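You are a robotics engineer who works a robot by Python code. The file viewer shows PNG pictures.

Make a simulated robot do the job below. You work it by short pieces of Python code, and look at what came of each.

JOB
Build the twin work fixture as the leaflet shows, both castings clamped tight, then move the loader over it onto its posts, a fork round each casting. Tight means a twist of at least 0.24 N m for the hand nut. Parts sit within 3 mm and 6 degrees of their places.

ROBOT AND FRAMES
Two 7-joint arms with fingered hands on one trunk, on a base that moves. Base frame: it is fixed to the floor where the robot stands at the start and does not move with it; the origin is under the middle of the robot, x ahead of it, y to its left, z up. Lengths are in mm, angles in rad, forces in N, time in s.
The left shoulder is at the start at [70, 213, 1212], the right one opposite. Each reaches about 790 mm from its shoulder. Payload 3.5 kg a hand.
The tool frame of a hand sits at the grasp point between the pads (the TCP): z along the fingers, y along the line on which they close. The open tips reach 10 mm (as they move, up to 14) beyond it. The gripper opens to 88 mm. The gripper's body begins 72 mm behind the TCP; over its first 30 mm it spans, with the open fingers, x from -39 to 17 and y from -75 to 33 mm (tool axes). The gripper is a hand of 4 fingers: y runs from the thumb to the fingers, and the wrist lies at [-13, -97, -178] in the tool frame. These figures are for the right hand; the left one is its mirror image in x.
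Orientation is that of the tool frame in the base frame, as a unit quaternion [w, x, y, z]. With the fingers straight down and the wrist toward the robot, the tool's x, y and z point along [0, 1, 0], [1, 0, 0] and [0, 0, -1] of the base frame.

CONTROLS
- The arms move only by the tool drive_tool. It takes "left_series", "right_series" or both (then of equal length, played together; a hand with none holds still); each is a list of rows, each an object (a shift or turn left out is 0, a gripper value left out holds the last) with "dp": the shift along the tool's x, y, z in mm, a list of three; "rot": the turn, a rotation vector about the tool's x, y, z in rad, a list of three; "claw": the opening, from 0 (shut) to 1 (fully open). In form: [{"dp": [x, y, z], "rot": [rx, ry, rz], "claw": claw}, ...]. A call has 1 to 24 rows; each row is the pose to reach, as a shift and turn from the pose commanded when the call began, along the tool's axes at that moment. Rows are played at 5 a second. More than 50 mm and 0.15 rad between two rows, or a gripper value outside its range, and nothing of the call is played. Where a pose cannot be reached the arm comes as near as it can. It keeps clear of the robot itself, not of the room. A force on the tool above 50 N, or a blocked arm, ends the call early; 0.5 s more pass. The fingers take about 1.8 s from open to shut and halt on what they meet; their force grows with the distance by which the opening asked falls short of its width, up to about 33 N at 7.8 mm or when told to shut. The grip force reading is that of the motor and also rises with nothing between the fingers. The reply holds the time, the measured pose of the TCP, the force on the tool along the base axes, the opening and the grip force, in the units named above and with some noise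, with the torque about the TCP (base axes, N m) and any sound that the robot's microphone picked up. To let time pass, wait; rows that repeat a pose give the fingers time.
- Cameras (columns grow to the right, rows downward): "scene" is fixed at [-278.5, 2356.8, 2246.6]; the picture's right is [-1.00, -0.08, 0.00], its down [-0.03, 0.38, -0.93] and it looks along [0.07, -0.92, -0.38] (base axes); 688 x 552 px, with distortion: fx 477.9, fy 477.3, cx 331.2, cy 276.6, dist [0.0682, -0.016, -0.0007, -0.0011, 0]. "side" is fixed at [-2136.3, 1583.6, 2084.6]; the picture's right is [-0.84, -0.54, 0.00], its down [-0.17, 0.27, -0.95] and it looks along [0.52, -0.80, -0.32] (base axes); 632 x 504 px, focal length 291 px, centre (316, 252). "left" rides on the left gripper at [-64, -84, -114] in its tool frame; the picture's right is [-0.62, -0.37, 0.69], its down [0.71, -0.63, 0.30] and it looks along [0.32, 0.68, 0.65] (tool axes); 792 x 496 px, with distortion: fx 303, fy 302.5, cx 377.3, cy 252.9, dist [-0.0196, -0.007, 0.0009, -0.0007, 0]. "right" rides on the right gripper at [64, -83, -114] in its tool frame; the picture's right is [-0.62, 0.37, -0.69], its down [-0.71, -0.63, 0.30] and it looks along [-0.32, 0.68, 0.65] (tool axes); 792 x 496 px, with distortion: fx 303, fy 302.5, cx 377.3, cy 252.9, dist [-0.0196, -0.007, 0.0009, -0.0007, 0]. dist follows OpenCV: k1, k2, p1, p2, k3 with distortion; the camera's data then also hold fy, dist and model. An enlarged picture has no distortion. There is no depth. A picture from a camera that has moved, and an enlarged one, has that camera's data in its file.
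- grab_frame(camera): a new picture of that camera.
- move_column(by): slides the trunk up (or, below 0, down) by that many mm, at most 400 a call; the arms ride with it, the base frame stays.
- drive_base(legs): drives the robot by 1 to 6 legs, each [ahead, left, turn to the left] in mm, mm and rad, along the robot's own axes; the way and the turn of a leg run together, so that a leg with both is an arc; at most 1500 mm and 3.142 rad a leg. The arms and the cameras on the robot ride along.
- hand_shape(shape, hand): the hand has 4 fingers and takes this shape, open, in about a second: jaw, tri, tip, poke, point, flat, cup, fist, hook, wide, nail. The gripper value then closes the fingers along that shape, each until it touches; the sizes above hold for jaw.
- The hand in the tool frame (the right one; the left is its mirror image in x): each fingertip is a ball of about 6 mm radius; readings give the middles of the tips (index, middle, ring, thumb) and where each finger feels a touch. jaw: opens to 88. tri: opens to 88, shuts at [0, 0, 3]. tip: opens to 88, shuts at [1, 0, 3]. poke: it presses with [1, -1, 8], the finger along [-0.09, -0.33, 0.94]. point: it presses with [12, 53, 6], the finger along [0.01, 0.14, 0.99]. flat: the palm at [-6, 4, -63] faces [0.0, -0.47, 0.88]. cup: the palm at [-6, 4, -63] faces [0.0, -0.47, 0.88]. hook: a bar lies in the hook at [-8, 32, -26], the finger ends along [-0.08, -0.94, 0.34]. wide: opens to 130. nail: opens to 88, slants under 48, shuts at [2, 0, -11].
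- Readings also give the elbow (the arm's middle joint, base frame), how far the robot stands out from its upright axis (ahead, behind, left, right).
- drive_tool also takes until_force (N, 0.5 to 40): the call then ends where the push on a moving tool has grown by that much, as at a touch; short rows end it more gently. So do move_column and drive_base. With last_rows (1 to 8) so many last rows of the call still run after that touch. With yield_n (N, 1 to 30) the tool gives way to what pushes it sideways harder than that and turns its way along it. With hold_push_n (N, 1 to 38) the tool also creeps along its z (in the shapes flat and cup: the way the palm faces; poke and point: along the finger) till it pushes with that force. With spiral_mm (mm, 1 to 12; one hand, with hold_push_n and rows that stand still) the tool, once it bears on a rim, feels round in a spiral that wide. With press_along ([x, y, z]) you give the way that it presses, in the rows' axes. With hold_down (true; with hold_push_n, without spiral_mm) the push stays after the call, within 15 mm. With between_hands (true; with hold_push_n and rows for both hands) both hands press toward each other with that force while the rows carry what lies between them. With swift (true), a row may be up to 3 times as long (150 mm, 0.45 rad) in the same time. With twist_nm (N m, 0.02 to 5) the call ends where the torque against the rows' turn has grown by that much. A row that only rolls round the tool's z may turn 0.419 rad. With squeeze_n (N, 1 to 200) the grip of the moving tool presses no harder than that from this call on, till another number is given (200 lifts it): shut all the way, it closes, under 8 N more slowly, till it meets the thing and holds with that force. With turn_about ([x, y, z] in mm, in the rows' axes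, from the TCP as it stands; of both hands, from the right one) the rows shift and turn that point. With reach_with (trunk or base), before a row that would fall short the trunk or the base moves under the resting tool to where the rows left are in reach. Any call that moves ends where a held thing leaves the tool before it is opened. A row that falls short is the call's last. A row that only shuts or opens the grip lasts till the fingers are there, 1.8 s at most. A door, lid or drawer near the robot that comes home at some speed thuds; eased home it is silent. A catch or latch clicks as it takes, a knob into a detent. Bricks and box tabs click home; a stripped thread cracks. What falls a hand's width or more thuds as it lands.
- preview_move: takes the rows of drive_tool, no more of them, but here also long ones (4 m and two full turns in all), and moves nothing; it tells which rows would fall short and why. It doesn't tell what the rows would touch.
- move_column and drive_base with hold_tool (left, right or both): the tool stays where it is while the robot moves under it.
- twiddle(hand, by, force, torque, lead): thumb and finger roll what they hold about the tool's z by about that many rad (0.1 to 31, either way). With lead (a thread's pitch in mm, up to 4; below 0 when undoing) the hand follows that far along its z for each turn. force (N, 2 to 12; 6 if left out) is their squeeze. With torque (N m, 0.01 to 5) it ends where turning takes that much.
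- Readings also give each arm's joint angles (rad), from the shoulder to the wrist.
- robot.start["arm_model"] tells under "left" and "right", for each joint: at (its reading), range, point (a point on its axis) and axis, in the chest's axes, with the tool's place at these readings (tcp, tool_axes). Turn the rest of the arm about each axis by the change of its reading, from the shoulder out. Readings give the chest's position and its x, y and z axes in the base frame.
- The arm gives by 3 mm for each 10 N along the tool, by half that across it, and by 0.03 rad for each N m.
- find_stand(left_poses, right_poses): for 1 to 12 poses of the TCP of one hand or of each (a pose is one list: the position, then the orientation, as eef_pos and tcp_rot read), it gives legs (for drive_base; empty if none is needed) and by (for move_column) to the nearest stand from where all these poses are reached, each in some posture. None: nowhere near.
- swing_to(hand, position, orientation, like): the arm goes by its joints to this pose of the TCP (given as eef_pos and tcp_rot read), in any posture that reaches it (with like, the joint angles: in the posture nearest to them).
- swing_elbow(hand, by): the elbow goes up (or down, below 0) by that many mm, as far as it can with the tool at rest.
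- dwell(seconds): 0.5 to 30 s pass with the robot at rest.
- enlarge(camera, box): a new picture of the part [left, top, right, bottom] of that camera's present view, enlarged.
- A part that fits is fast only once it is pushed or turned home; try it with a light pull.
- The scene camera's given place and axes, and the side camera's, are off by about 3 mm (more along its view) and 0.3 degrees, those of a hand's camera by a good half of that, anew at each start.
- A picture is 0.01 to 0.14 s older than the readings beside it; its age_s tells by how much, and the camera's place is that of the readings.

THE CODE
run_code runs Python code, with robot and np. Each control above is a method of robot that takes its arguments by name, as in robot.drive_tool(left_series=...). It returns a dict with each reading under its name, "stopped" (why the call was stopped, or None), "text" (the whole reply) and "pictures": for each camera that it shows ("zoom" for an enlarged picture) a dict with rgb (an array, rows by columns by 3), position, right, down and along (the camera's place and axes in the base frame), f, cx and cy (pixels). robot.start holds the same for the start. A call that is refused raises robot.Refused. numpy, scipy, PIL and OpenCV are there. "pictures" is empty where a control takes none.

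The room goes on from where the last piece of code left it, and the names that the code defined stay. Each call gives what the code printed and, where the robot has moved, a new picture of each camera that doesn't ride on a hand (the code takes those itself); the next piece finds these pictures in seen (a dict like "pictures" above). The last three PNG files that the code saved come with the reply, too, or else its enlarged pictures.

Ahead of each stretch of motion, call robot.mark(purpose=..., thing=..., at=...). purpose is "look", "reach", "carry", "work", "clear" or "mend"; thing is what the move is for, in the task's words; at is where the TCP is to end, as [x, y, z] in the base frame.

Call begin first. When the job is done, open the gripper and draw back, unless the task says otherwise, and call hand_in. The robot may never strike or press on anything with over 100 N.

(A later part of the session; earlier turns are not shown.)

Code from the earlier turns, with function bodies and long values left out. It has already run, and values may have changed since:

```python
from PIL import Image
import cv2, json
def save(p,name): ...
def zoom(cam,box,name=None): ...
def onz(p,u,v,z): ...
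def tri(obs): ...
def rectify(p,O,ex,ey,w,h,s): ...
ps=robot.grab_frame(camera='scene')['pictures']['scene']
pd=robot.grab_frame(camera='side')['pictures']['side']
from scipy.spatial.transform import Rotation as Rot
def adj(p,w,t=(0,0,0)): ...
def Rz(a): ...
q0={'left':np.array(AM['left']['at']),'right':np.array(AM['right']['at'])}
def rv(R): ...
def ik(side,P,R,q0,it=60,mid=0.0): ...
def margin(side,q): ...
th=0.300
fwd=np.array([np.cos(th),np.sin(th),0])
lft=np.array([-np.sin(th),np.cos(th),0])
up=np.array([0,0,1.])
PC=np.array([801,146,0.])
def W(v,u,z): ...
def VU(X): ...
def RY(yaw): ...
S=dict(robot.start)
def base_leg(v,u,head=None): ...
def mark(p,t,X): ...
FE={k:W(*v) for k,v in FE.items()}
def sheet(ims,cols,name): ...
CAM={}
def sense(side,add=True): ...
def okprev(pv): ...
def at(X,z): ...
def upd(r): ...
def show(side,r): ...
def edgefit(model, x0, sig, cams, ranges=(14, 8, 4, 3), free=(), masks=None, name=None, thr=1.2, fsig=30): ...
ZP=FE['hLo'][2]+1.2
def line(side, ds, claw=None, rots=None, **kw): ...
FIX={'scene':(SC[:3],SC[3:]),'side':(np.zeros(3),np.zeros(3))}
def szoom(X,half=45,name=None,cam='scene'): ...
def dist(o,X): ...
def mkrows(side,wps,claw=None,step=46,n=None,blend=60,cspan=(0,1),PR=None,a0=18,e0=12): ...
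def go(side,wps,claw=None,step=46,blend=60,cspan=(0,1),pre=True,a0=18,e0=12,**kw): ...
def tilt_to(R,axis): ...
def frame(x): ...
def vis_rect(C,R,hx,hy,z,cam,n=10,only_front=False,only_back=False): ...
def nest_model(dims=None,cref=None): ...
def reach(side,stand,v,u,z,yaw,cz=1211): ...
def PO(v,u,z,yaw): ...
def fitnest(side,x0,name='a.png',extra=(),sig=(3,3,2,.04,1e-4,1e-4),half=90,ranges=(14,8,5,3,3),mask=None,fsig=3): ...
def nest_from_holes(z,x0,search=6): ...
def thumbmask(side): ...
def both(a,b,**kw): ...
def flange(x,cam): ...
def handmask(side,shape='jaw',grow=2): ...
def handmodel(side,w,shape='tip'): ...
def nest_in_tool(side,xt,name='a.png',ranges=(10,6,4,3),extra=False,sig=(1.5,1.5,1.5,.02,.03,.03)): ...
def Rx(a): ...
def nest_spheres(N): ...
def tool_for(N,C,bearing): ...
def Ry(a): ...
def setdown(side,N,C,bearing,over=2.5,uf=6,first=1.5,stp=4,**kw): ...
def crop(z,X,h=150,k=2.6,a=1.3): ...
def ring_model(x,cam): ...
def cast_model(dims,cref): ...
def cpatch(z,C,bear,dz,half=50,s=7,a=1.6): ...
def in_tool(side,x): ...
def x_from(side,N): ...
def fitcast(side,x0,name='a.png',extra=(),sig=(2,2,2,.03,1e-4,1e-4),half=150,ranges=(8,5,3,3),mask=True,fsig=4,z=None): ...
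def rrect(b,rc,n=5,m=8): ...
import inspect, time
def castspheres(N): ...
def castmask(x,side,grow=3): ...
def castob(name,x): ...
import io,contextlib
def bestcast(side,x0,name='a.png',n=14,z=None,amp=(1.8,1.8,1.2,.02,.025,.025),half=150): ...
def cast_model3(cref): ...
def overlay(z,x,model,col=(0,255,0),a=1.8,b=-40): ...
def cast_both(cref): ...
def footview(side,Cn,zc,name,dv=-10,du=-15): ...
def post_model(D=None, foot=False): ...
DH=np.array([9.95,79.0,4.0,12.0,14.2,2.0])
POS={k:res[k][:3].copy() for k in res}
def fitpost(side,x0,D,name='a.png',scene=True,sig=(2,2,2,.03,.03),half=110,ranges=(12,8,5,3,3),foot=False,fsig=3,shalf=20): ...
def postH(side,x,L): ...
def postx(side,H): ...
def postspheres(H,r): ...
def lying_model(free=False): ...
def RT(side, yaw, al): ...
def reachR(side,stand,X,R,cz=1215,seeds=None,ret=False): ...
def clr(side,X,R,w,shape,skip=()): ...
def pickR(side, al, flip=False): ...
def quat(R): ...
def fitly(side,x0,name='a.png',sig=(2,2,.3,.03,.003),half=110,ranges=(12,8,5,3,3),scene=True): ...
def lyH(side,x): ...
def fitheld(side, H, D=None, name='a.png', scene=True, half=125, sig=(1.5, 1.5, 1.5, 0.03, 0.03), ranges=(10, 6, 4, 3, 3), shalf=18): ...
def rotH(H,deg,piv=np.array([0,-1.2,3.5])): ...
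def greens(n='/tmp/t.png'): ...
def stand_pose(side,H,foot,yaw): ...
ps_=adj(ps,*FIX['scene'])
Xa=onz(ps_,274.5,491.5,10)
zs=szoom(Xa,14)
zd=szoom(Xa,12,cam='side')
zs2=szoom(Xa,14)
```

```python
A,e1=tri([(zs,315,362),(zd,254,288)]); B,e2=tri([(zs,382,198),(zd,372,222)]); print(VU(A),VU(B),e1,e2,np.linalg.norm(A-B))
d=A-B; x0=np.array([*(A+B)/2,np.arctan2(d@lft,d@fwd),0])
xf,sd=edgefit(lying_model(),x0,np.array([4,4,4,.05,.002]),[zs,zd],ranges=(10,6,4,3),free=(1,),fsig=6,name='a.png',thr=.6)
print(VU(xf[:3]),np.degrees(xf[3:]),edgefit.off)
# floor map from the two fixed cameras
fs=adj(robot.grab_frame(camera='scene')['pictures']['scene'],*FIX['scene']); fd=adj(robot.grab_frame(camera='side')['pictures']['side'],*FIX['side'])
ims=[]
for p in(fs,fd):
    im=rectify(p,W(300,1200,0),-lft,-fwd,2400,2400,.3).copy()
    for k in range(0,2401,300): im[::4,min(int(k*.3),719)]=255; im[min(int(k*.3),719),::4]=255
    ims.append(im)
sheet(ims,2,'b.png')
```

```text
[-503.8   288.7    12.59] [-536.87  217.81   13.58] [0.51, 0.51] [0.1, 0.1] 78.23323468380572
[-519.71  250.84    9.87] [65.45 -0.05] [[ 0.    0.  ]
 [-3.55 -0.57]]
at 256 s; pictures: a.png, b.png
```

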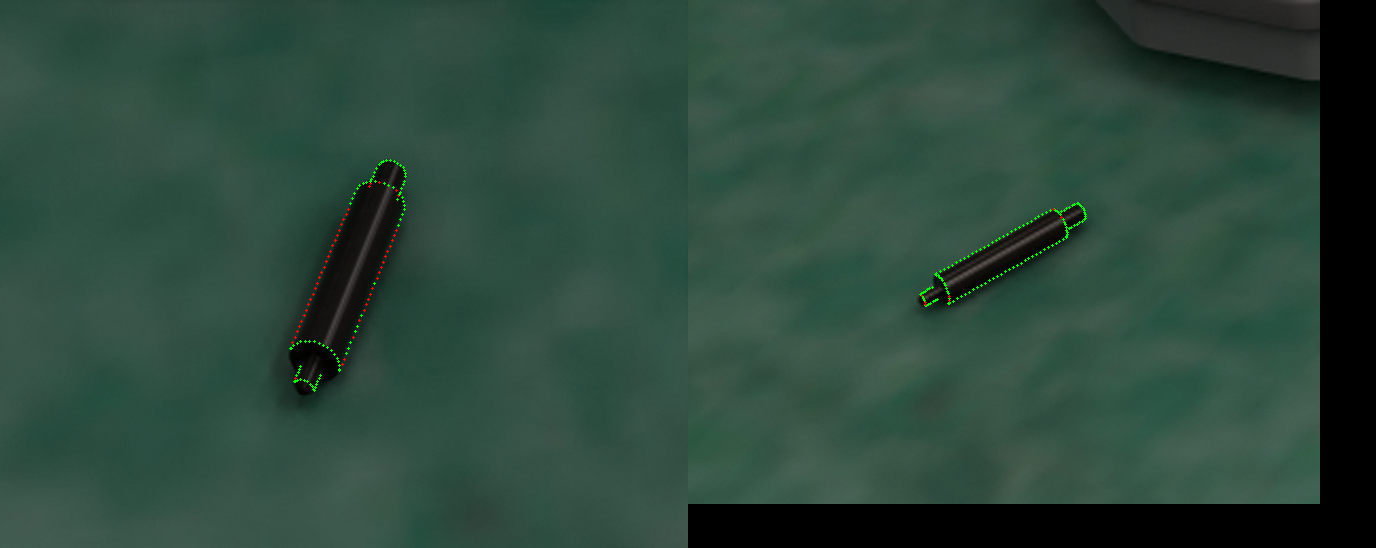

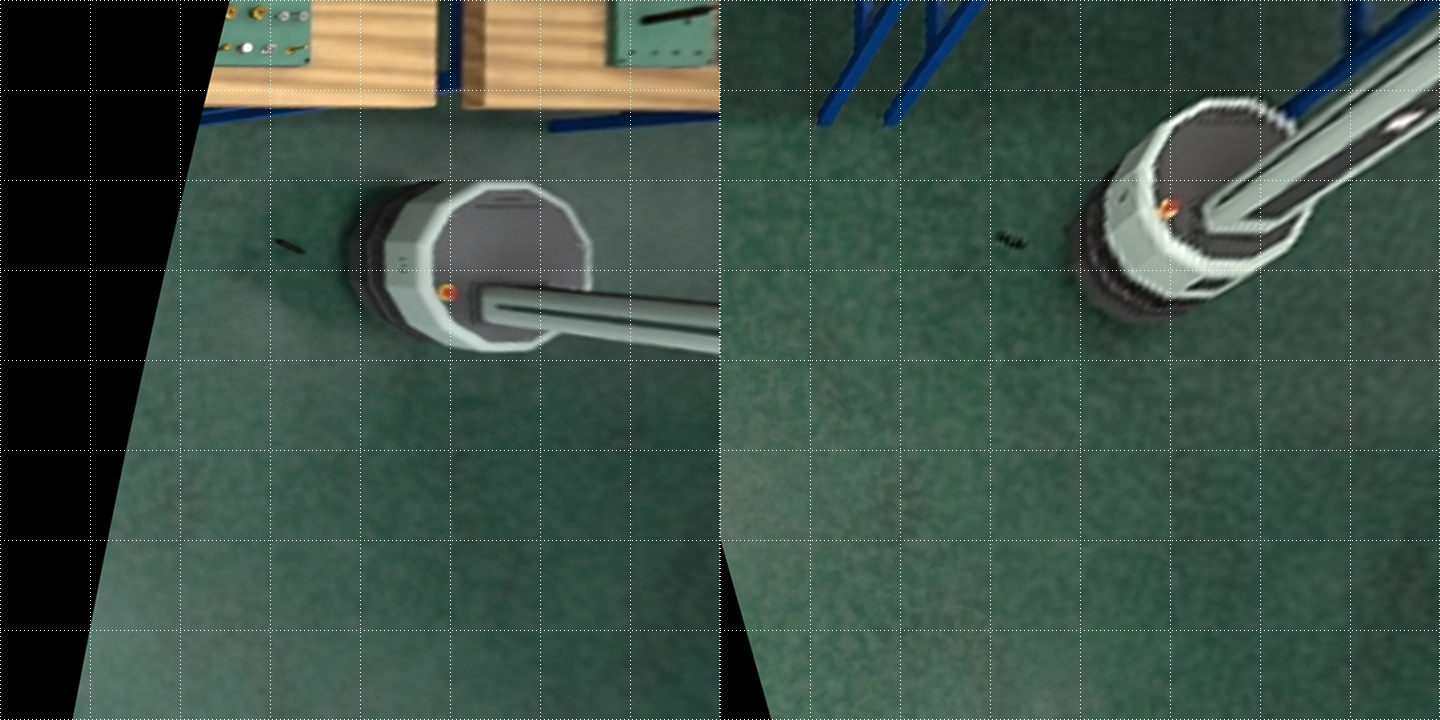

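```python
Cfl=at(xf[:3],10); bf=xf[3]; apf=np.array([np.cos(th+bf),np.sin(th+bf),0]); ywf=np.degrees(bf)-90
def reachH(side,stand,head,X,R,cz,ret=False):
    Bh=Rz(th+np.radians(head)); P=Bh.T@(X-W(stand[0],stand[1],cz)); best=(-1,None)
    for seed in(q0[side],np.array(S[side+'_joint angles'])):
        q,e,er=ik(side,P,Bh.T@R,seed,it=50,mid=.2)
        if e<1 and er<.01 and margin(side,q)>best[0]: best=(margin(side,q),q)
    return best if ret else round(float(best[0]),2)
G=Cfl+apf*15; Fo=Cfl-apf*54
for cz in(460,520):
  print('cz',cz)
  for sv in(-900,-980,-1060):
    print(' ',sv,[(su,[reachH('right',(sv,su),0,G,RT('right',ywf,l),cz) for l in(-40,-20)],reachH('right',(sv,su),0,at(Fo,75),RT('right',ywf,45),cz)) for su in(250,350,450,550)])
for hole in('heelR','heelL'):
  for al in(30,45):
    for yaw in((30,45,60,75,90) if hole=='heelR' else (-45,-60,-90,45,60)):
        R=RT('right',yaw,al); X=at(FE[hole],ZP+79-24)-R@[0,0,2.5]
        print(hole,al,yaw,clr('right',X,R,32,'tip'),[reachR('right',st,X,R) for st in((-422,-20),(-400,-60),(-422,-150),(-560,300),(-560,450))])
```

```text
cz 460
  -900 [(250, [-1.0, -1.0], 0.33), (350, [-1.0, 0.02], 0.28), (450, [0.02, 0.21], 0.37), (550, [0.21, 0.44], 0.56)]
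  -980 [(250, [-1.0, 0.02], 0.24), (350, [-1.0, 0.06], 0.49), (450, [0.04, 0.29], 0.56), (550, [0.26, 0.53], 0.74)]
  -1060 [(250, [-1.0, 0.02], 0.68), (350, [-1.0, 0.03], 0.72), (450, [-1.0, 0.28], 0.8), (550, [0.24, 0.53], 0.98)]
cz 520
  -900 [(250, [-1.0, 0.02], 0.22), (350, [-1.0, 0.04], 0.17), (450, [0.03, 0.21], 0.53), (550, [0.22, 0.47], 0.56)]
  -980 [(250, [-1.0, 0.02], 0.2), (350, [0.02, 0.05], 0.48), (450, [0.02, 0.27], 0.74), (550, [0.24, 0.52], 0.74)]
  -1060 [(250, [-1.0, -1.0], 0.56), (350, [-1.0, 0.06], 0.9), (450, [0.02, 0.23], 0.91), (550, [0.15, 0.48], 0.89)]
heelR 30 30 (4.6, 'studR') [0.83, 0.7, 0.82, -1.0, -1.0]
heelR 30 45 (10.2, 'studR') [1.02, 0.88, 0.91, -1.0, -1.0]
heelR 30 60 (15.7, 'studR') [1.03, 1.04, 0.8, -1.0, -1.0]
heelR 30 75 (21.0, 'studR') [0.83, 0.88, 0.65, -1.0, -1.0]
heelR 30 90 (25.8, 'studR') [0.57, 0.71, 0.48, -1.0, -1.0]
heelR 45 30 (4.7, 'studR') [0.99, 0.84, 0.93, -1.0, -1.0]
heelR 45 45 (10.3, 'studR') [1.1, 1.06, 0.92, -1.0, -1.0]
heelR 45 60 (15.8, 'studR') [0.78, 0.95, 0.76, -1.0, -1.0]
heelR 45 75 (21.1, 'studR') [0.44, 0.64, 0.54, -1.0, -1.0]
heelR 45 90 (25.8, 'studR') [-1.0, 0.33, -1.0, -1.0, -1.0]
heelL 30 -45 (10.0, 'studL') [-1.0, -1.0, -1.0, 0.26, 0.23]
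heelL 30 -60 (15.6, 'studL') [-1.0, -1.0, -1.0, 0.3, 0.23]
heelL 30 -90 (25.8, 'studL') [-1.0, -1.0, -1.0, 0.14, 0.38]
heelL 30 45 (-11.2, 'studL') [0.44, 0.3, 0.04, 0.79, 1.01]
heelL 30 60 (-9.6, 'studL') [0.44, 0.31, 0.03, 0.97, 0.94]
heelL 45 -45 (10.0, 'studL') [-1.0, -1.0, -1.0, 0.2, 0.21]
heelL 45 -60 (15.6, 'studL') [-1.0, -1.0, -1.0, 0.16, 0.17]
heelL 45 -90 (25.8, 'studL') [-1.0, -1.0, -1.0, 0.02, 0.26]
heelL 45 45 (-12.9, 'castL_spg') [0.57, 0.43, 0.14, 0.97, 0.87]
heelL 45 60 (-15.1, 'castL_spg') [0.52, 0.4, 0.08, 0.97, 0.6]
at 256 s; pictures: none, as the robot has not moved
```

```python
mark('mend','heel post on the floor',G)
l1=base_leg(-930,-20); l2=[-55.,560.,0.]
print(l1)
r=upd(robot.drive_base(legs=[l1,l2])); print(r['stopped'],VU(np.array([*S['robot x, y, heading'][:2],0])),S['robot x, y, heading'],S['stands out'],S['trunk travel left (down, up)']); show('left',r); show('right',r)
```

```text
[-366.0689405420896, 152.84430316690833, -0.009000000000000008]
None [-971.53  545.68    0.  ] [-288.4, 380.2, 0.284] [550.0, 265.0, 279.0, 453.0] [-782.0, 58.0]
left vuz [-458.67  781.35  959.31] yaw 36.5 tilt [-2.46  8.64] F [0.09 0.29 1.2 ] M [0.01, -0.05, -0.04] w 0.2 gf 19.7 stop: None t 261.6
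right vuz [-586.64  146.8  1056.11] yaw -70.8 tilt [0.24 0.2 ] F [0.91 0.56 0.  ] M [0.01, -0.01, 0.01] w 52.5 gf 0.1 stop: None t 261.6
at 262 s; pictures: scene, side
```

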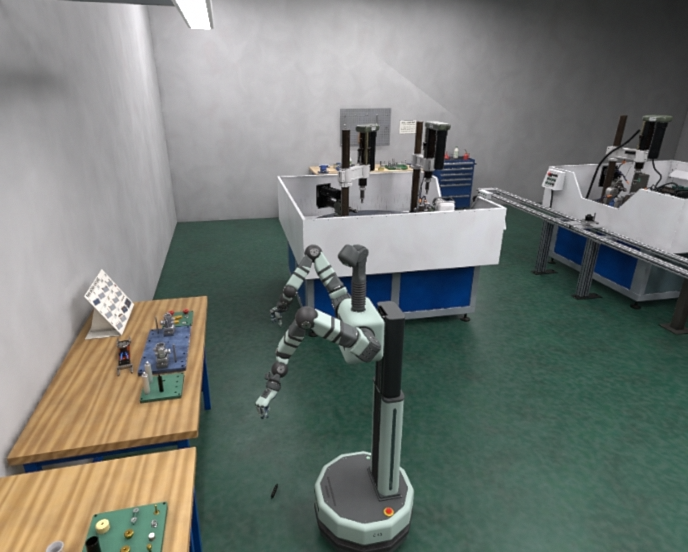

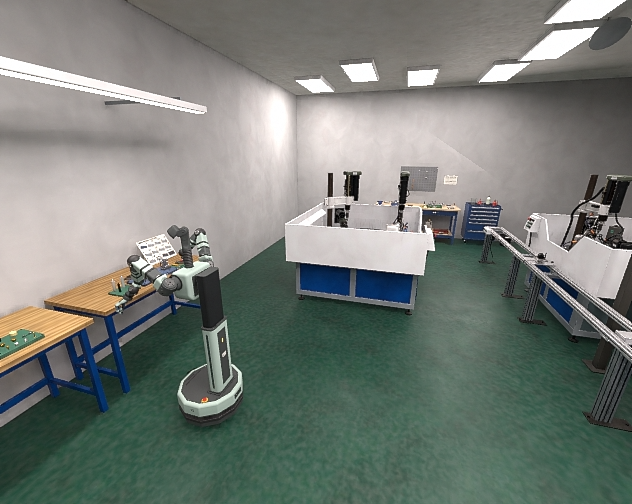

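```python
r=upd(robot.hand_shape(shape='tip',hand='left')); r=upd(robot.hand_shape(shape='tip',hand='right'))
r=upd(robot.move_column(by=-400)); print(r['stopped']); r=upd(robot.move_column(by=-330)); print(r['stopped'],S['chest position']); show('left',r); show('right',r)
LEAN=-25
Rp=RT('right',ywf,LEAN); G=Cfl+apf*17; Xp=G-Rp@[0,-1.5,2.5]
Ph=Xp+[0,0,38]; wps=[(Xp+[0,0,110],Rp,60),(Ph,Rp)]
rows=mkrows('right',wps,claw=42/88); pv=robot.preview_move(right_series=rows); print(len(rows),pv['text'])
if okprev(pv):
    r=upd(robot.drive_tool(right_series=rows)); show('right',r); print(S['right_joint angles'],S['right_fingertips']); save(CAM['right'],'a.png')
```

```text
None
None [-288.9, 380.1, 490.9]
left vuz [-460.01  784.25  230.78] yaw 36.5 tilt [-2.41  8.61] F [ 0.91  0.56 -0.2 ] M [0.0, 0.04, 0.0] w 78.4 gf 0.0 stop: None t 273.5
right vuz [-587.32  149.12  326.58] yaw -70.8 tilt [0.22 0.06] F [-0.35  0.21  0.2 ] M [-0.03, -0.01, 0.02] w 75.5 gf 0.0 stop: None t 273.5
11 every row is in reach
right fingertips at the last pose, as now bent (base frame): [[283.0, 243.0, 49.0], [233.0, 260.0, 90.0], [229.0, 252.0, 102.0], [185.0, 256.0, 50.0]]
right vuz [-509.74  266.63   51.7 ] yaw -24.8 tilt [-10.36 -21.97] F [-0.55  0.59  0.  ] M [0.01, -0.01, 0.01] w 42.2 gf 0.0 stop: None t 276.8
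[1.672, -0.061, 0.255, 1.63, 0.915, 0.346, 0.452] [[0.2, 27.2, 3.4], [-7.3, -2.6, -40.0], [-21.7, -5.5, -46.2], [0.3, -28.2, 1.6]]
at 277 s; pictures: scene, side, a.png
```

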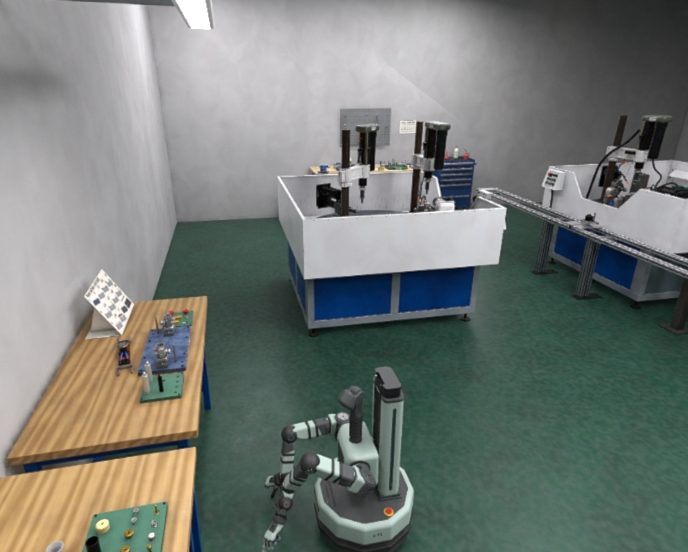

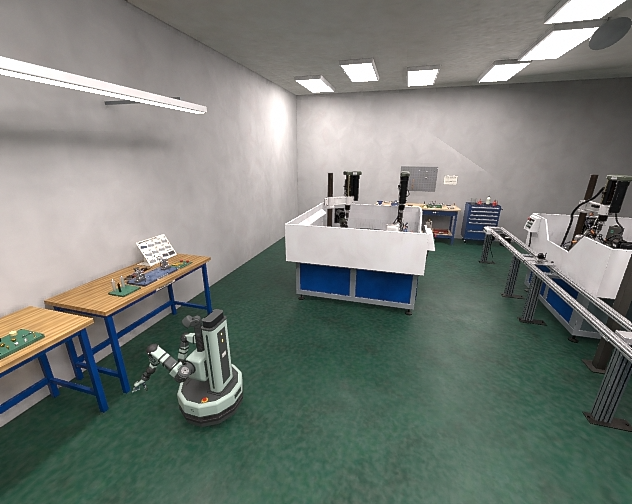

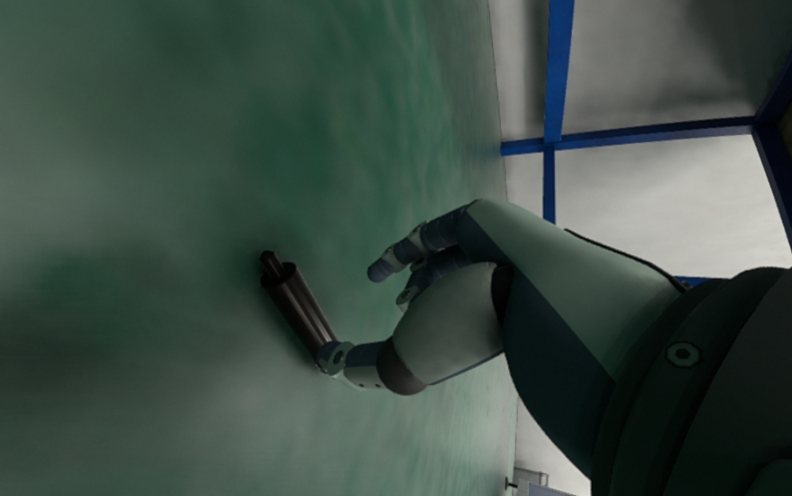

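```python
xf2=fitly('right',[*Cfl,bf,0],sig=(4,4,.7,.04,.002),half=100,ranges=(24,16,10,6,4,3),scene=False)
sheet([szoom(G+[0,0,30],20)['rgb'],szoom(G+[0,0,30],14,cam='side')['rgb']],2,'b.png')
```

```text
lying [-518.19  250.75    9.29] [65.42 -0.01] sd [0.12 0.22 0.22] [0.07 0.1 ] []
at 281 s; pictures: a.png, b.png
```

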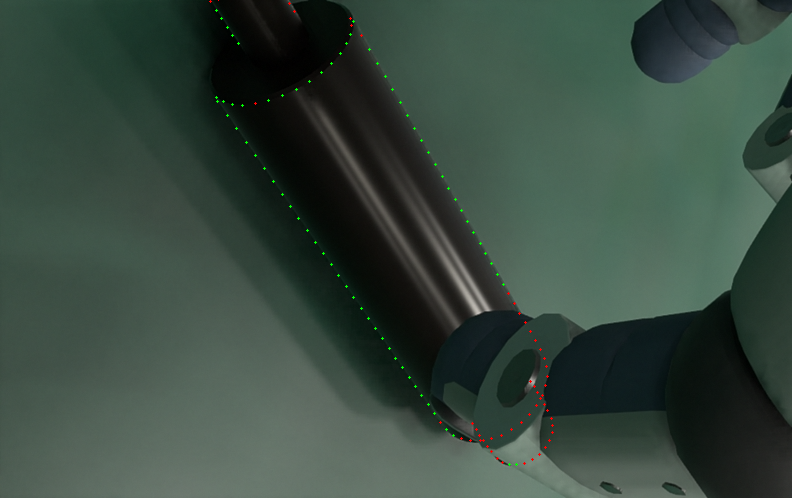

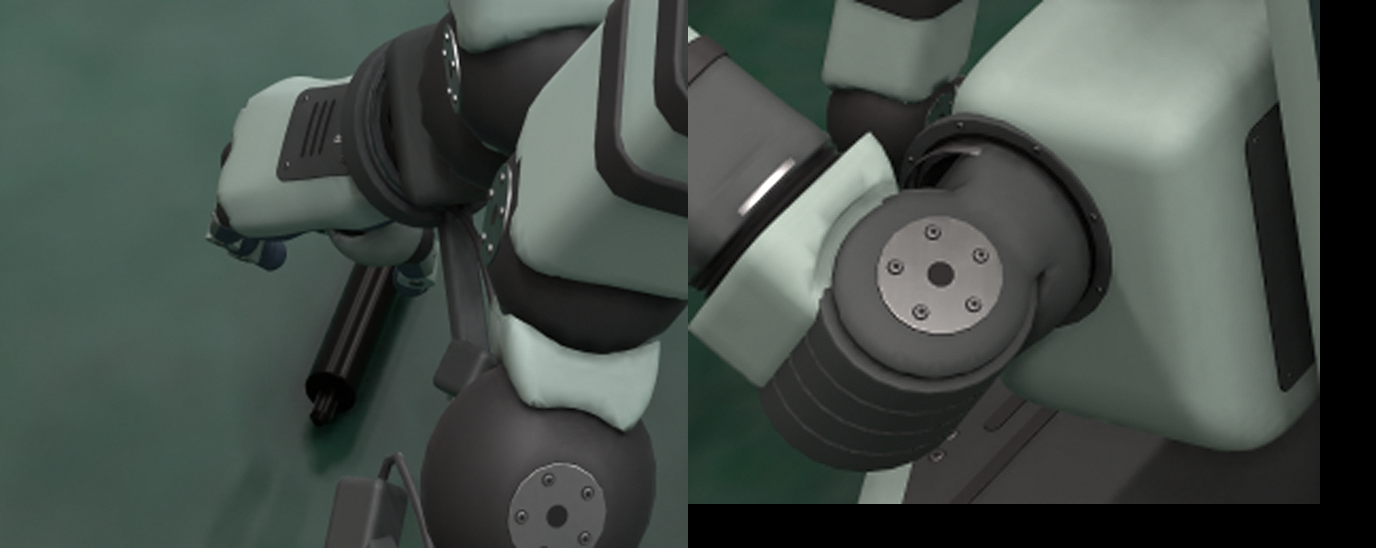

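```python
Cfl=xf2[:3].copy(); bf=xf2[3]; apf=np.array([np.cos(th+bf),np.sin(th+bf),0]); ywf=np.degrees(bf)-90
Rp=RT('right',ywf,LEAN); G=Cfl+apf*17; Xp=G-Rp@[0,-1.2,2.5]-[0,0,.6]
P,R=sense('right'); d=Xp-P; w=rv(Rp@R.T); dh=at(d,0); print(VU(d+PC),np.degrees(w))
r=line('right',[dh+[0,0,d[2]*f] for f in(.25,.55,.78,.92,1)],rots=[w]*5,until_force=3)
x=fitly('right',xf2,sig=(2,2,1,.02,.003),half=110,scene=False); P,R=sense('right'); print('axis point in tool',R.T@(x[:3]+apf*17-P),S['right_fingertips']); xf3=x.copy()
```

```text
[  0.09   0.08 -40.85] [ 0.06 -0.2   0.27]
right vuz [-508.99  268.77    9.82] yaw -24.4 tilt [ -9.82 -22.09] F [-0.21  1.01  0.5 ] M [0.0, 0.04, 0.01] w 42.1 gf 0.1 stop: None t 285.1
lying [-518.27  253.38    9.88] [65.58  0.37] sd [0.17 0.37 0.22] [0.1  0.09] []
axis point in tool [-0.59 -2.09  0.31] [[0.2, 27.2, 3.4], [-7.3, -2.6, -40.0], [-21.7, -5.5, -46.2], [0.3, -28.2, 1.6]]
at 288 s; pictures: scene, side, a.png
```

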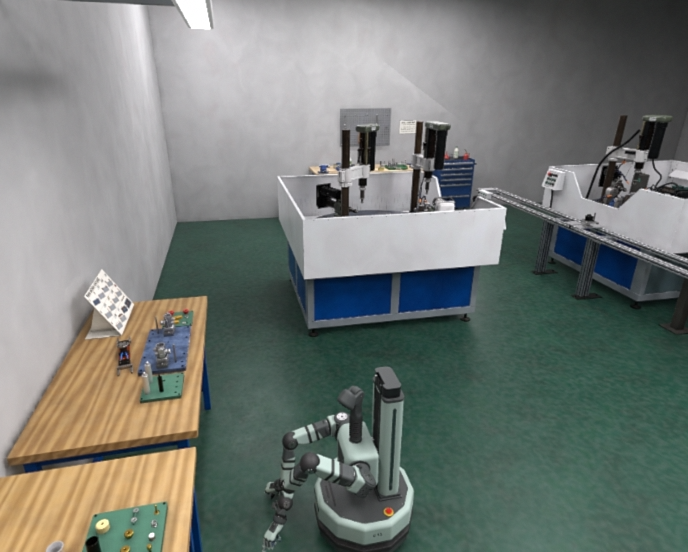

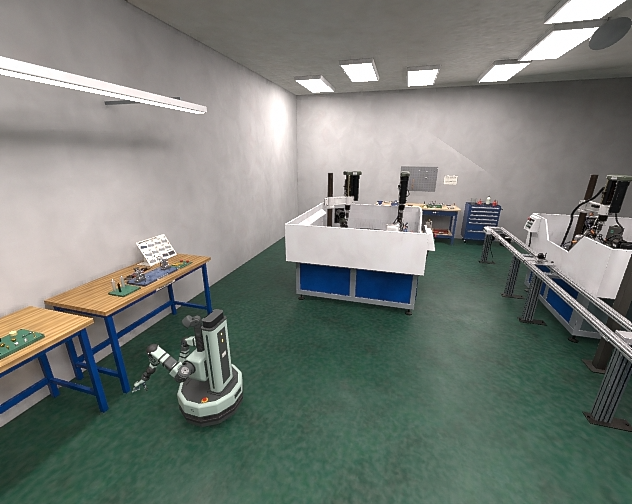

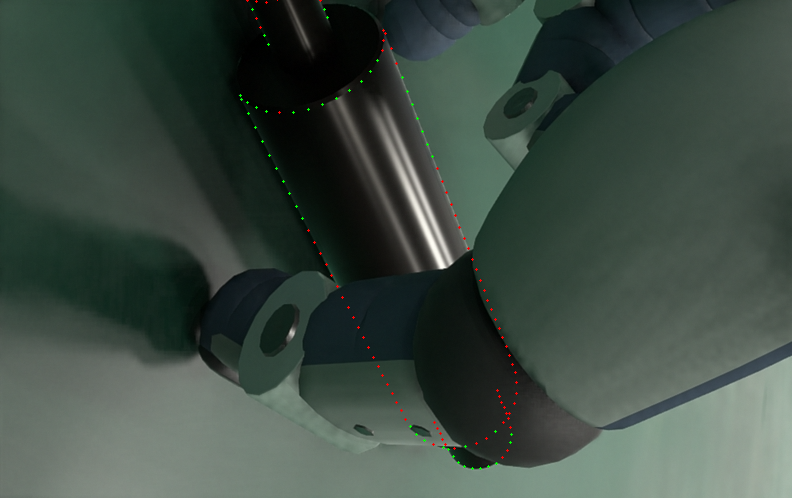

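```python
P,R=sense('right'); dp=[float(v) for v in R.T@np.array([0,0,1.3])+np.array([0,-.6,0])]
r=upd(robot.drive_tool(right_series=[{'dp':dp},{'dp':dp,'claw':0.0},{'dp':dp,'claw':0.0}],squeeze_n=9)); show('right',r); print(S['right_fingertips'])
x=fitly('right',xf3,sig=(2,2,1,.02,.003),half=110,scene=False); H=lyH('right',x); print(H); P,R=sense('right'); print('axis point in tool',R.T@(x[:3]+apf*17-P))
```

```text
right vuz [-511.1   269.01   11.06] yaw -24.3 tilt [ -9.78 -22.19] F [-1.35 -0.31  0.2 ] M [0.02, 0.01, 0.03] w 16.1 gf 9.0 stop: None t 292.3
    right_mean force : [-0.31, -0.18, 0.27]
    right_touch : [[1.3, 10.1, 2.4], None, None, [0.0, -8.3, 1.7]]
[[2.1, 13.9, 2.9], [-6.4, -3.6, -46.4], [-20.0, -6.7, -52.4], [-0.7, -13.0, 1.7]]
lying [-517.73  253.14   10.31] [66.08  0.38] sd [0.18 0.37 0.22] [0.1 0.1] []
{'a': array([-0.9 ,  0.01,  0.43]), 'top': array([20.13,  0.2 , -8.86]), 'bot': array([-64.42,   0.89,  31.3 ]), 'mid': array([-15.37,   0.49,   8.  ])}
axis point in tool [0.04 0.57 0.81]
at 294 s; pictures: scene, side, a.png
```

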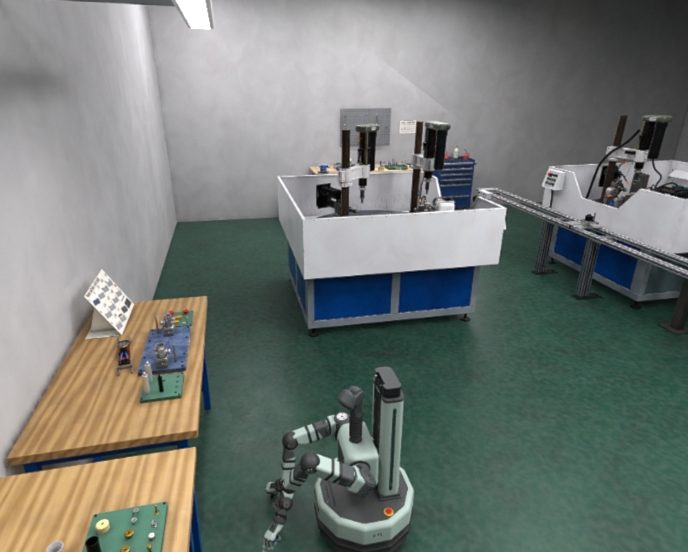

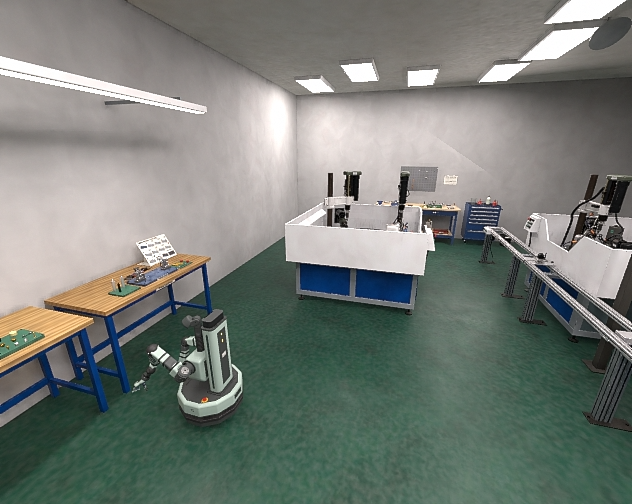

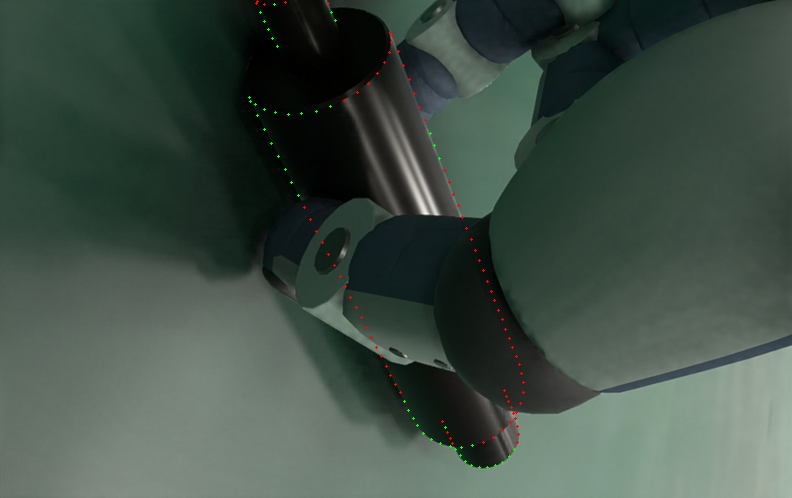

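```python
P,R=sense('right'); gT=np.array([0.5,.6,1.9]); G0=P+R@gT; Efl=at(G0-apf*71.5,G0[2]-9.3)
def arcpt(phi):
    p=np.radians(phi); h=max(71.5*np.sin(p)+5.5*np.cos(p),56.5*np.sin(p)+10*np.cos(p))-.7*np.cos(p)
    return at(Efl+apf*(71.5*np.cos(p)-5.5*np.sin(p)),Efl[2]+h)
def arcw(phis,leans): 
    out=[]
    for p,l in zip(phis,leans): Rl=RT('right',ywf,l); out.append((arcpt(p)-Rl@gT,Rl,8))
    return out
wps=arcw([15,30,45],[-22,-16,-8])
r=go('right',wps,step=9,a0=2,e0=3); print(S['right_fingertips'])
def predH(side,adir,s_top=22.3):
    P,R=sense(side); a=R.T@(-adir); return dict(a=a,top=gT-a*s_top)
p=np.radians(45); H2=fitheld('right',predH('right',apf*np.cos(p)+up*np.sin(p)),sig=(2,2,2,.06,.06),ranges=(20,14,8,5,3),scene=False)
def gripinfo(side,H):
    ft=np.array(S[side+'_fingertips']); g=(ft[0]+ft[3])/2; s=(g-H['top'])@H['a']; n=np.cross([0,1,0],H['a']); n/=np.linalg.norm(n)
    print('alpha %.1f'%np.degrees(np.arctan2(abs(H['a'][0]),H['a'][2])),'side tilt %.1f'%np.degrees(np.arcsin(H['a'][1])),'tips below shoulder %.1f'%s,'off axis index %.1f thumb %.1f'%((ft[0]-H['top'])@n,(ft[3]-H['top'])@n))
gripinfo('right',H); gripinfo('right',H2)
```

```text
right vuz [-520.27  245.1    55.3 ] yaw -24.6 tilt [-3.57 -7.27] F [ 0.32  0.01 -1.  ] M [0.02, 0.0, 0.0] w 16.5 gf 9.3 stop: None t 299.3
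    right_touch : [[0.7, 11.2, 2.7], None, None, [1.0, -8.6, 2.2]]
[[0.4, 13.2, 3.1], [-7.8, -2.4, -47.8], [-21.2, -3.6, -55.9], [-0.2, -13.1, 1.6]]
mid [-525.32  233.16   40.69] axis(v,u,z) [0.33 0.65 0.68] foot [-543.54  197.76    3.48] | in tool: mid [-10.73   0.39  16.27] d [-0.91 -0.26  0.62] turn deg [ 1.55 -1.89  1.17] sd [0.21 0.28 0.35] [0.05 0.13] []
alpha 64.6 side tilt 0.4 tips below shoulder 22.9 off axis index 2.3 thumb 0.7
alpha 38.8 side tilt -1.8 tips below shoulder 21.9 off axis index 0.4 thumb -1.0
at 300 s; pictures: scene, side, a.png
```

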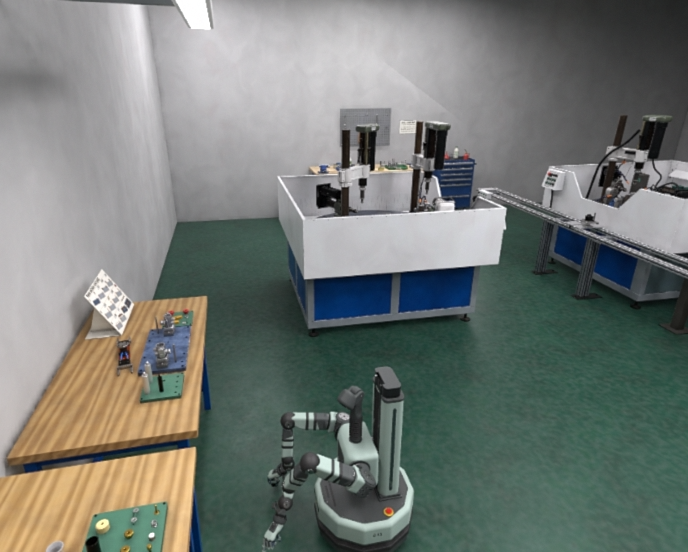

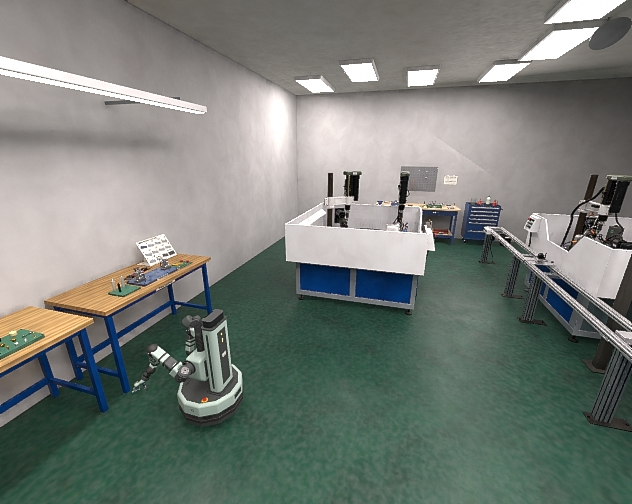

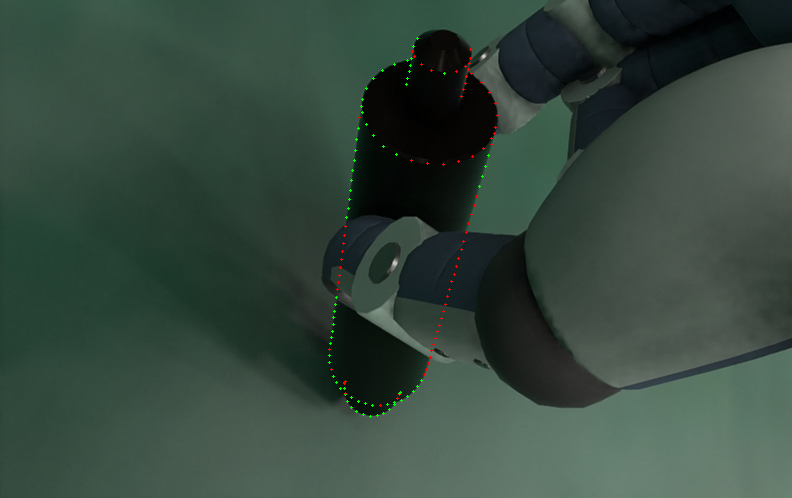

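```python
H=H2
wps=arcw([60,75,90],[8,23,38]); wps.append((wps[-1][0]+[0,0,4],wps[-1][1]))
r=go('right',wps,step=17,a0=4,e0=3); print(S['right_fingertips'])
H2=fitheld('right',H,sig=(2,2,2,.06,.06),ranges=(16,10,6,4,3),scene=False); gripinfo('right',H2)
save(szoom(sense('right')[0]-[0,0,20],18),'b.png')
```

```text
right vuz [-544.44  195.84   74.98] yaw -24.6 tilt [14.57 31.95] F [ 0.73 -0.02 -1.9 ] M [0.01, 0.0, -0.04] w 18.0 gf 9.2 stop: None t 306.9
    right_touch : [[0.7, 10.6, 3.1], None, None, [-0.4, -10.2, 2.3]]
[[0.6, 12.6, 3.7], [-7.8, -2.4, -47.8], [-21.2, -3.6, -55.9], [0.3, -13.5, 1.5]]
mid [-545.09  196.56   57.06] axis(v,u,z) [0.03 0.05 1.  ] foot [-546.57  193.69    2.65] | in tool: mid [-10.76  -0.89  14.48] d [-0.03 -1.28 -1.8 ] turn deg [-1.26 -2.43 -1.11] sd [0.3  0.06 0.52] [0.05 0.17] []
alpha 41.2 side tilt -0.1 tips below shoulder 23.2 off axis index 1.4 thumb -0.2
at 309 s; pictures: scene, side, a.png, b.png
```

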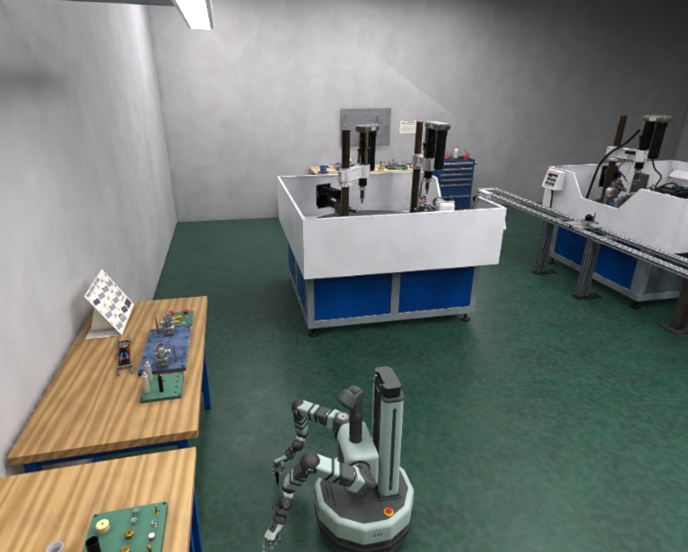

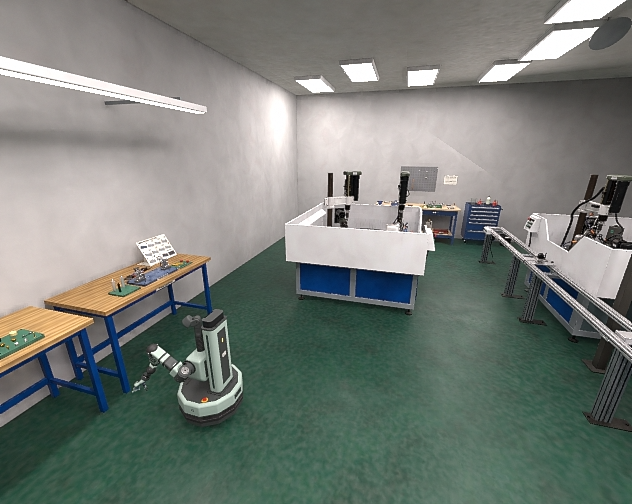

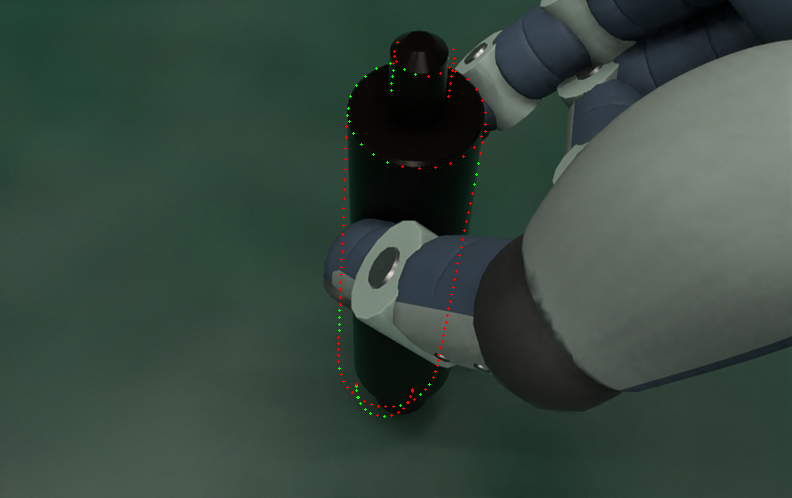

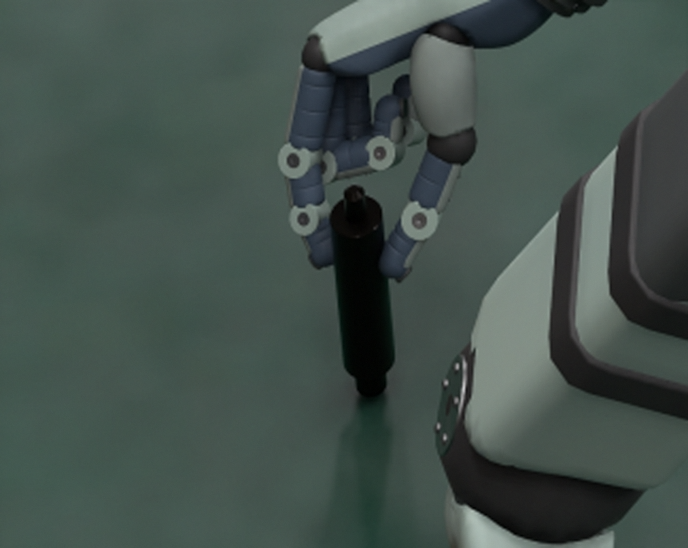

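```python
def bestheld(side,H,D=None,name='a.png',degs=(0,-4,4),n=0,scene=True,**kw):
    out=[]; rng=np.random.default_rng(0); H=dict(H); L=(DH if D is None else D)[1]; H['mid']=H['top']+H['a']*L/2; H['bot']=H['top']+H['a']*(L+15)
    st=[rotH(H,dg,np.array([0,0,2.5])) for dg in degs]
    for i in range(n):
        Q=Rot.from_rotvec(rng.normal(size=3)*.035).as_matrix(); o=rng.normal(size=3)*.8; pv=np.array([0,0,2.5]); st.append(dict(a=Q@H['a'],top=pv+Q@(H['top']-pv)+o))
    for h0 in st:
        f=io.StringIO()
        with contextlib.redirect_stdout(f): h=fitheld(side,h0,D,name='/tmp/t.png',scene=scene,**{'sig':(1.5,1.5,1.5,.05,.05),'ranges':(12,8,5,3,3),**kw})
        g,im=greens(); out.append((g,h,im,f.getvalue()))
    out.sort(key=lambda o:-o[0]); print([o[0] for o in out]); print(out[0][3],end=''); Image.fromarray(out[0][2]).save(name); gripinfo(side,out[0][1]); return out[0][1]
Ha=bestheld('right',H,degs=(0,3,6,-3),n=3)
box=[250,230,420,400]; i0=zoom('right',box)['rgb'].copy()
r=upd(robot.dwell(seconds=8)); show('right',r); print(S['right_fingertips'])
i1=zoom('right',box)['rgb'].copy()
en=lambda i: cv2.convertScaleAbs(i.astype(np.uint8),alpha=3)
sheet([en(i0),en(i1),cv2.convertScaleAbs(np.abs(i0.astype(float)-i1),alpha=10)],3,'b.png')
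```

```text
[983, 651, 649, 629, 535, 516, 450]
mid [-542.68  195.09   56.7 ] axis(v,u,z) [0.04 0.09 1.  ] foot [-545.01  190.36    2.46] | in tool: mid [-12.64   1.04  15.66] d [-1.2   0.65 -0.04] turn deg [-1.2  -1.66 -1.14] sd [0.15 0.04 0.26] [0.04 0.06] [4.8 0.9]
alpha 43.4 side tilt -0.1 tips below shoulder 21.0 off axis index 1.4 thumb -0.3
right vuz [-543.45  195.84   76.82] yaw -24.5 tilt [14.56 32.03] F [-0.03  1.26 -2.4 ] M [0.01, 0.02, 0.02] w 17.8 gf 9.4 stop: None t 335.4
    right_mean force : [-0.05, -0.01, -2.05]
    right_touch : [[0.0, 10.2, 2.4], None, None, [-0.1, -8.8, 2.4]]
[[0.2, 13.8, 2.9], [-7.8, -2.4, -47.8], [-21.2, -3.6, -55.9], [0.3, -13.5, 1.5]]
at 336 s; pictures: scene, side, t.png, a.png
```

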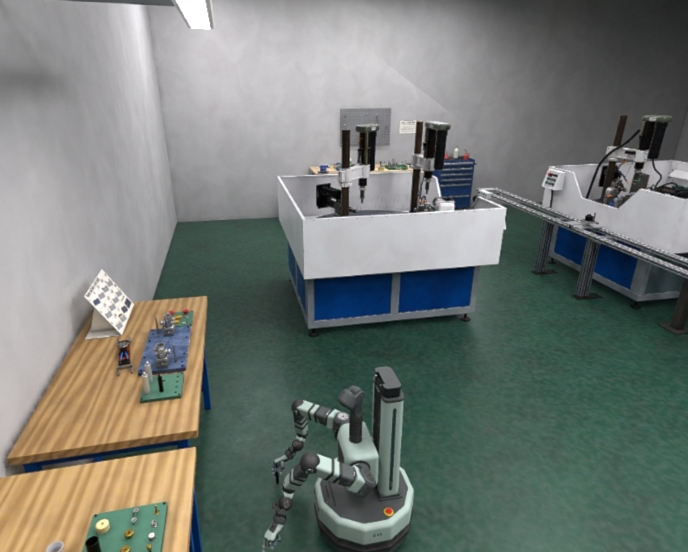

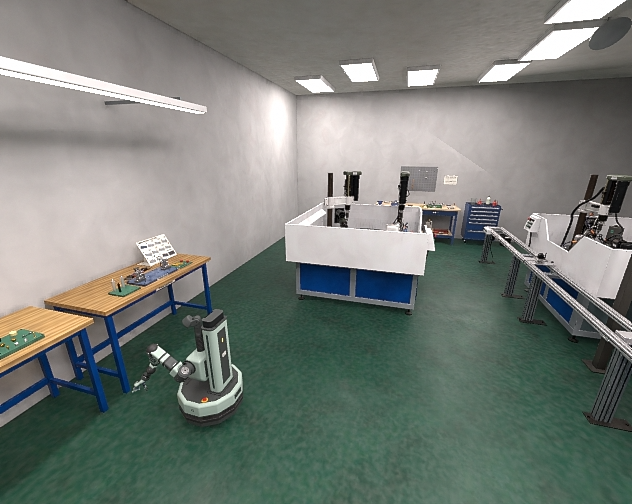

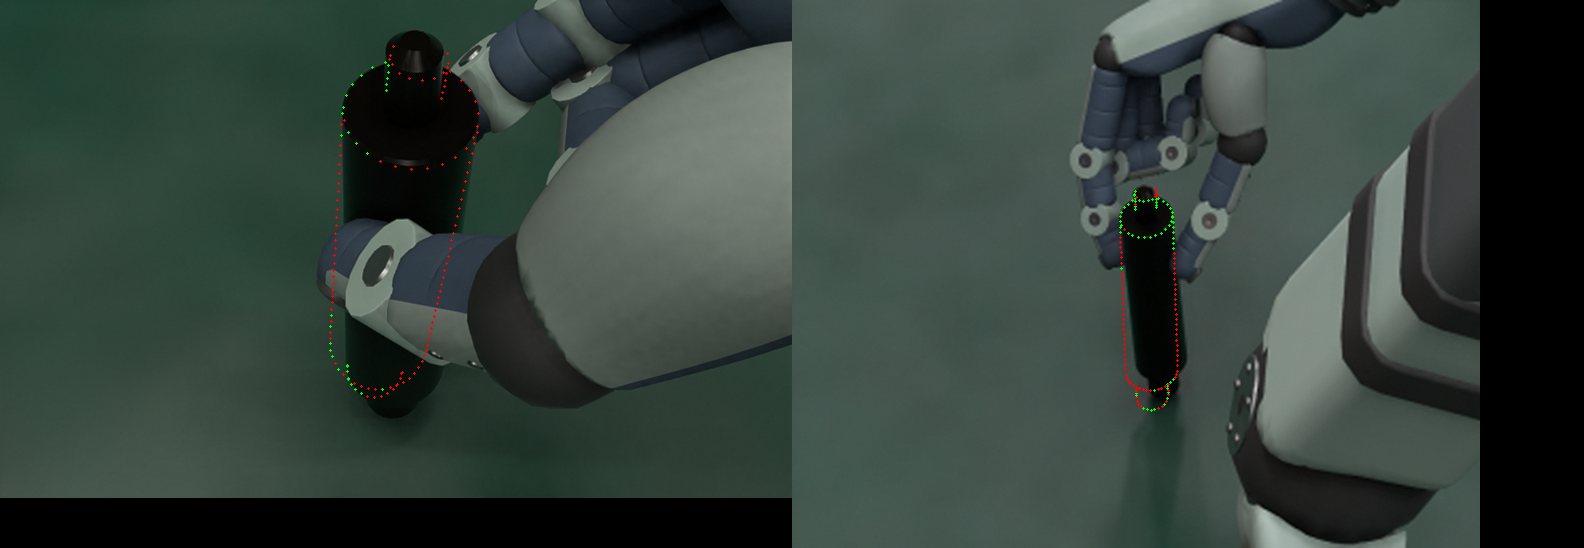

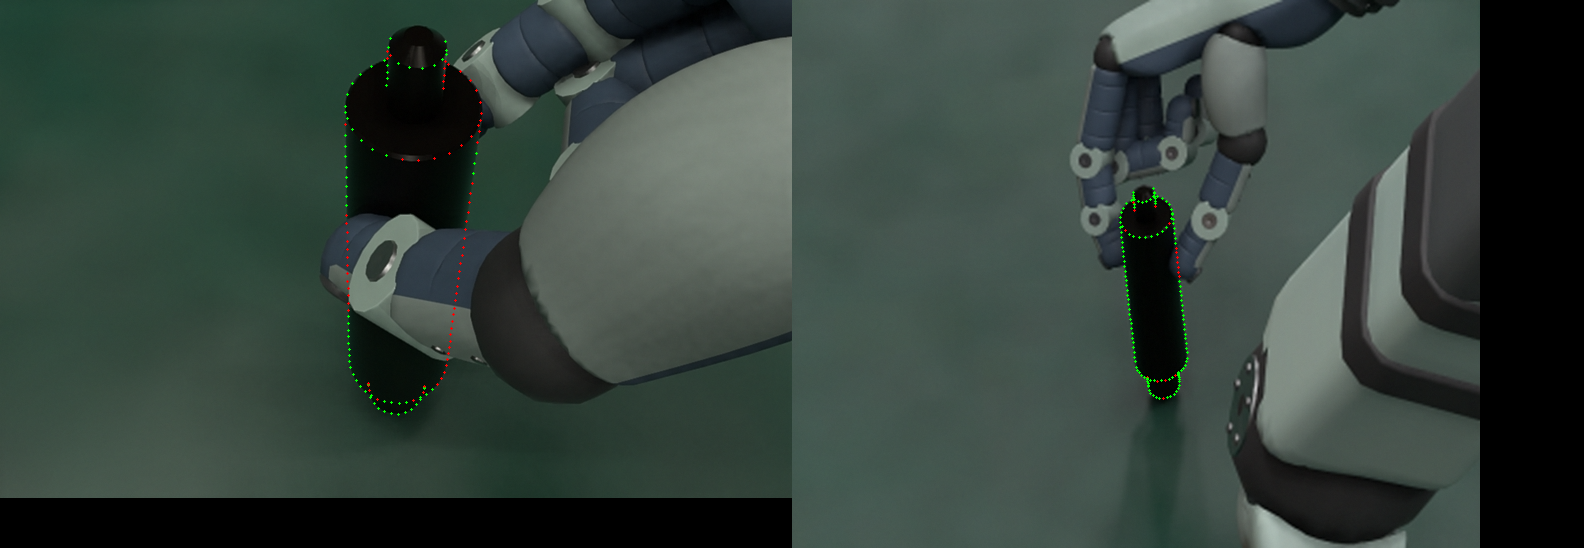

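```python
H=Ha
STF=(-422,-20)
bx=W(0,0,0)*0+np.array([*S['robot x, y, heading'][:2],0]); hb=S['robot x, y, heading'][2]
def here(X,R,dz=-730):   # a pose wanted at the final stand, as it lies from the present stand
    Q=Rz(hb-th); return bx+Q@(X-W(*STF,0))+[0,0,dz],Q@R
Pq,Rq=stand_pose('right',H,at(FE['heelR'],1035)+fwd*8,55); Pr,Rr=here(Pq,Rq)
Pl,Rl=here(at(POS['heel2'],1055),RY(75))
P,R=sense('right'); w=rv(Rr@R.T); print(VU(Pr),np.degrees(w))
Rmid=Rot.from_rotvec(w*.5).as_matrix()@R; Pmid=(P+Pr)/2
wr1=[(P+[0,0,30],Rot.from_rotvec(w*.05).as_matrix()@R,20),(Pmid,Rmid)]; wr2=[(Pr,Rr)]
a=mkrows('right',wr1,step=15,a0=3,e0=8); print(len(a))
print(robot.preview_move(right_series=mkrows('right',wr1+wr2),left_series=None or mkrows('left',[(Pl,Rl)],n=len(mkrows('right',wr1+wr2))))['text'])
```

```text
[-450.38  386.29  379.56] [ 5.19  3.03 78.55]
18
every row is in reach
left fingertips at the last pose, as now bent (base frame): [[-17.0, 955.0, 322.0], [-24.0, 902.0, 363.0], [-37.0, 899.0, 370.0], [-15.0, 856.0, 323.0]]
right fingertips at the last pose, as now bent (base frame): [[257.0, 395.0, 378.0], [290.0, 366.0, 411.0], [304.0, 359.0, 407.0], [249.0, 368.0, 379.0]]
at 338 s; pictures: scene, side
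```

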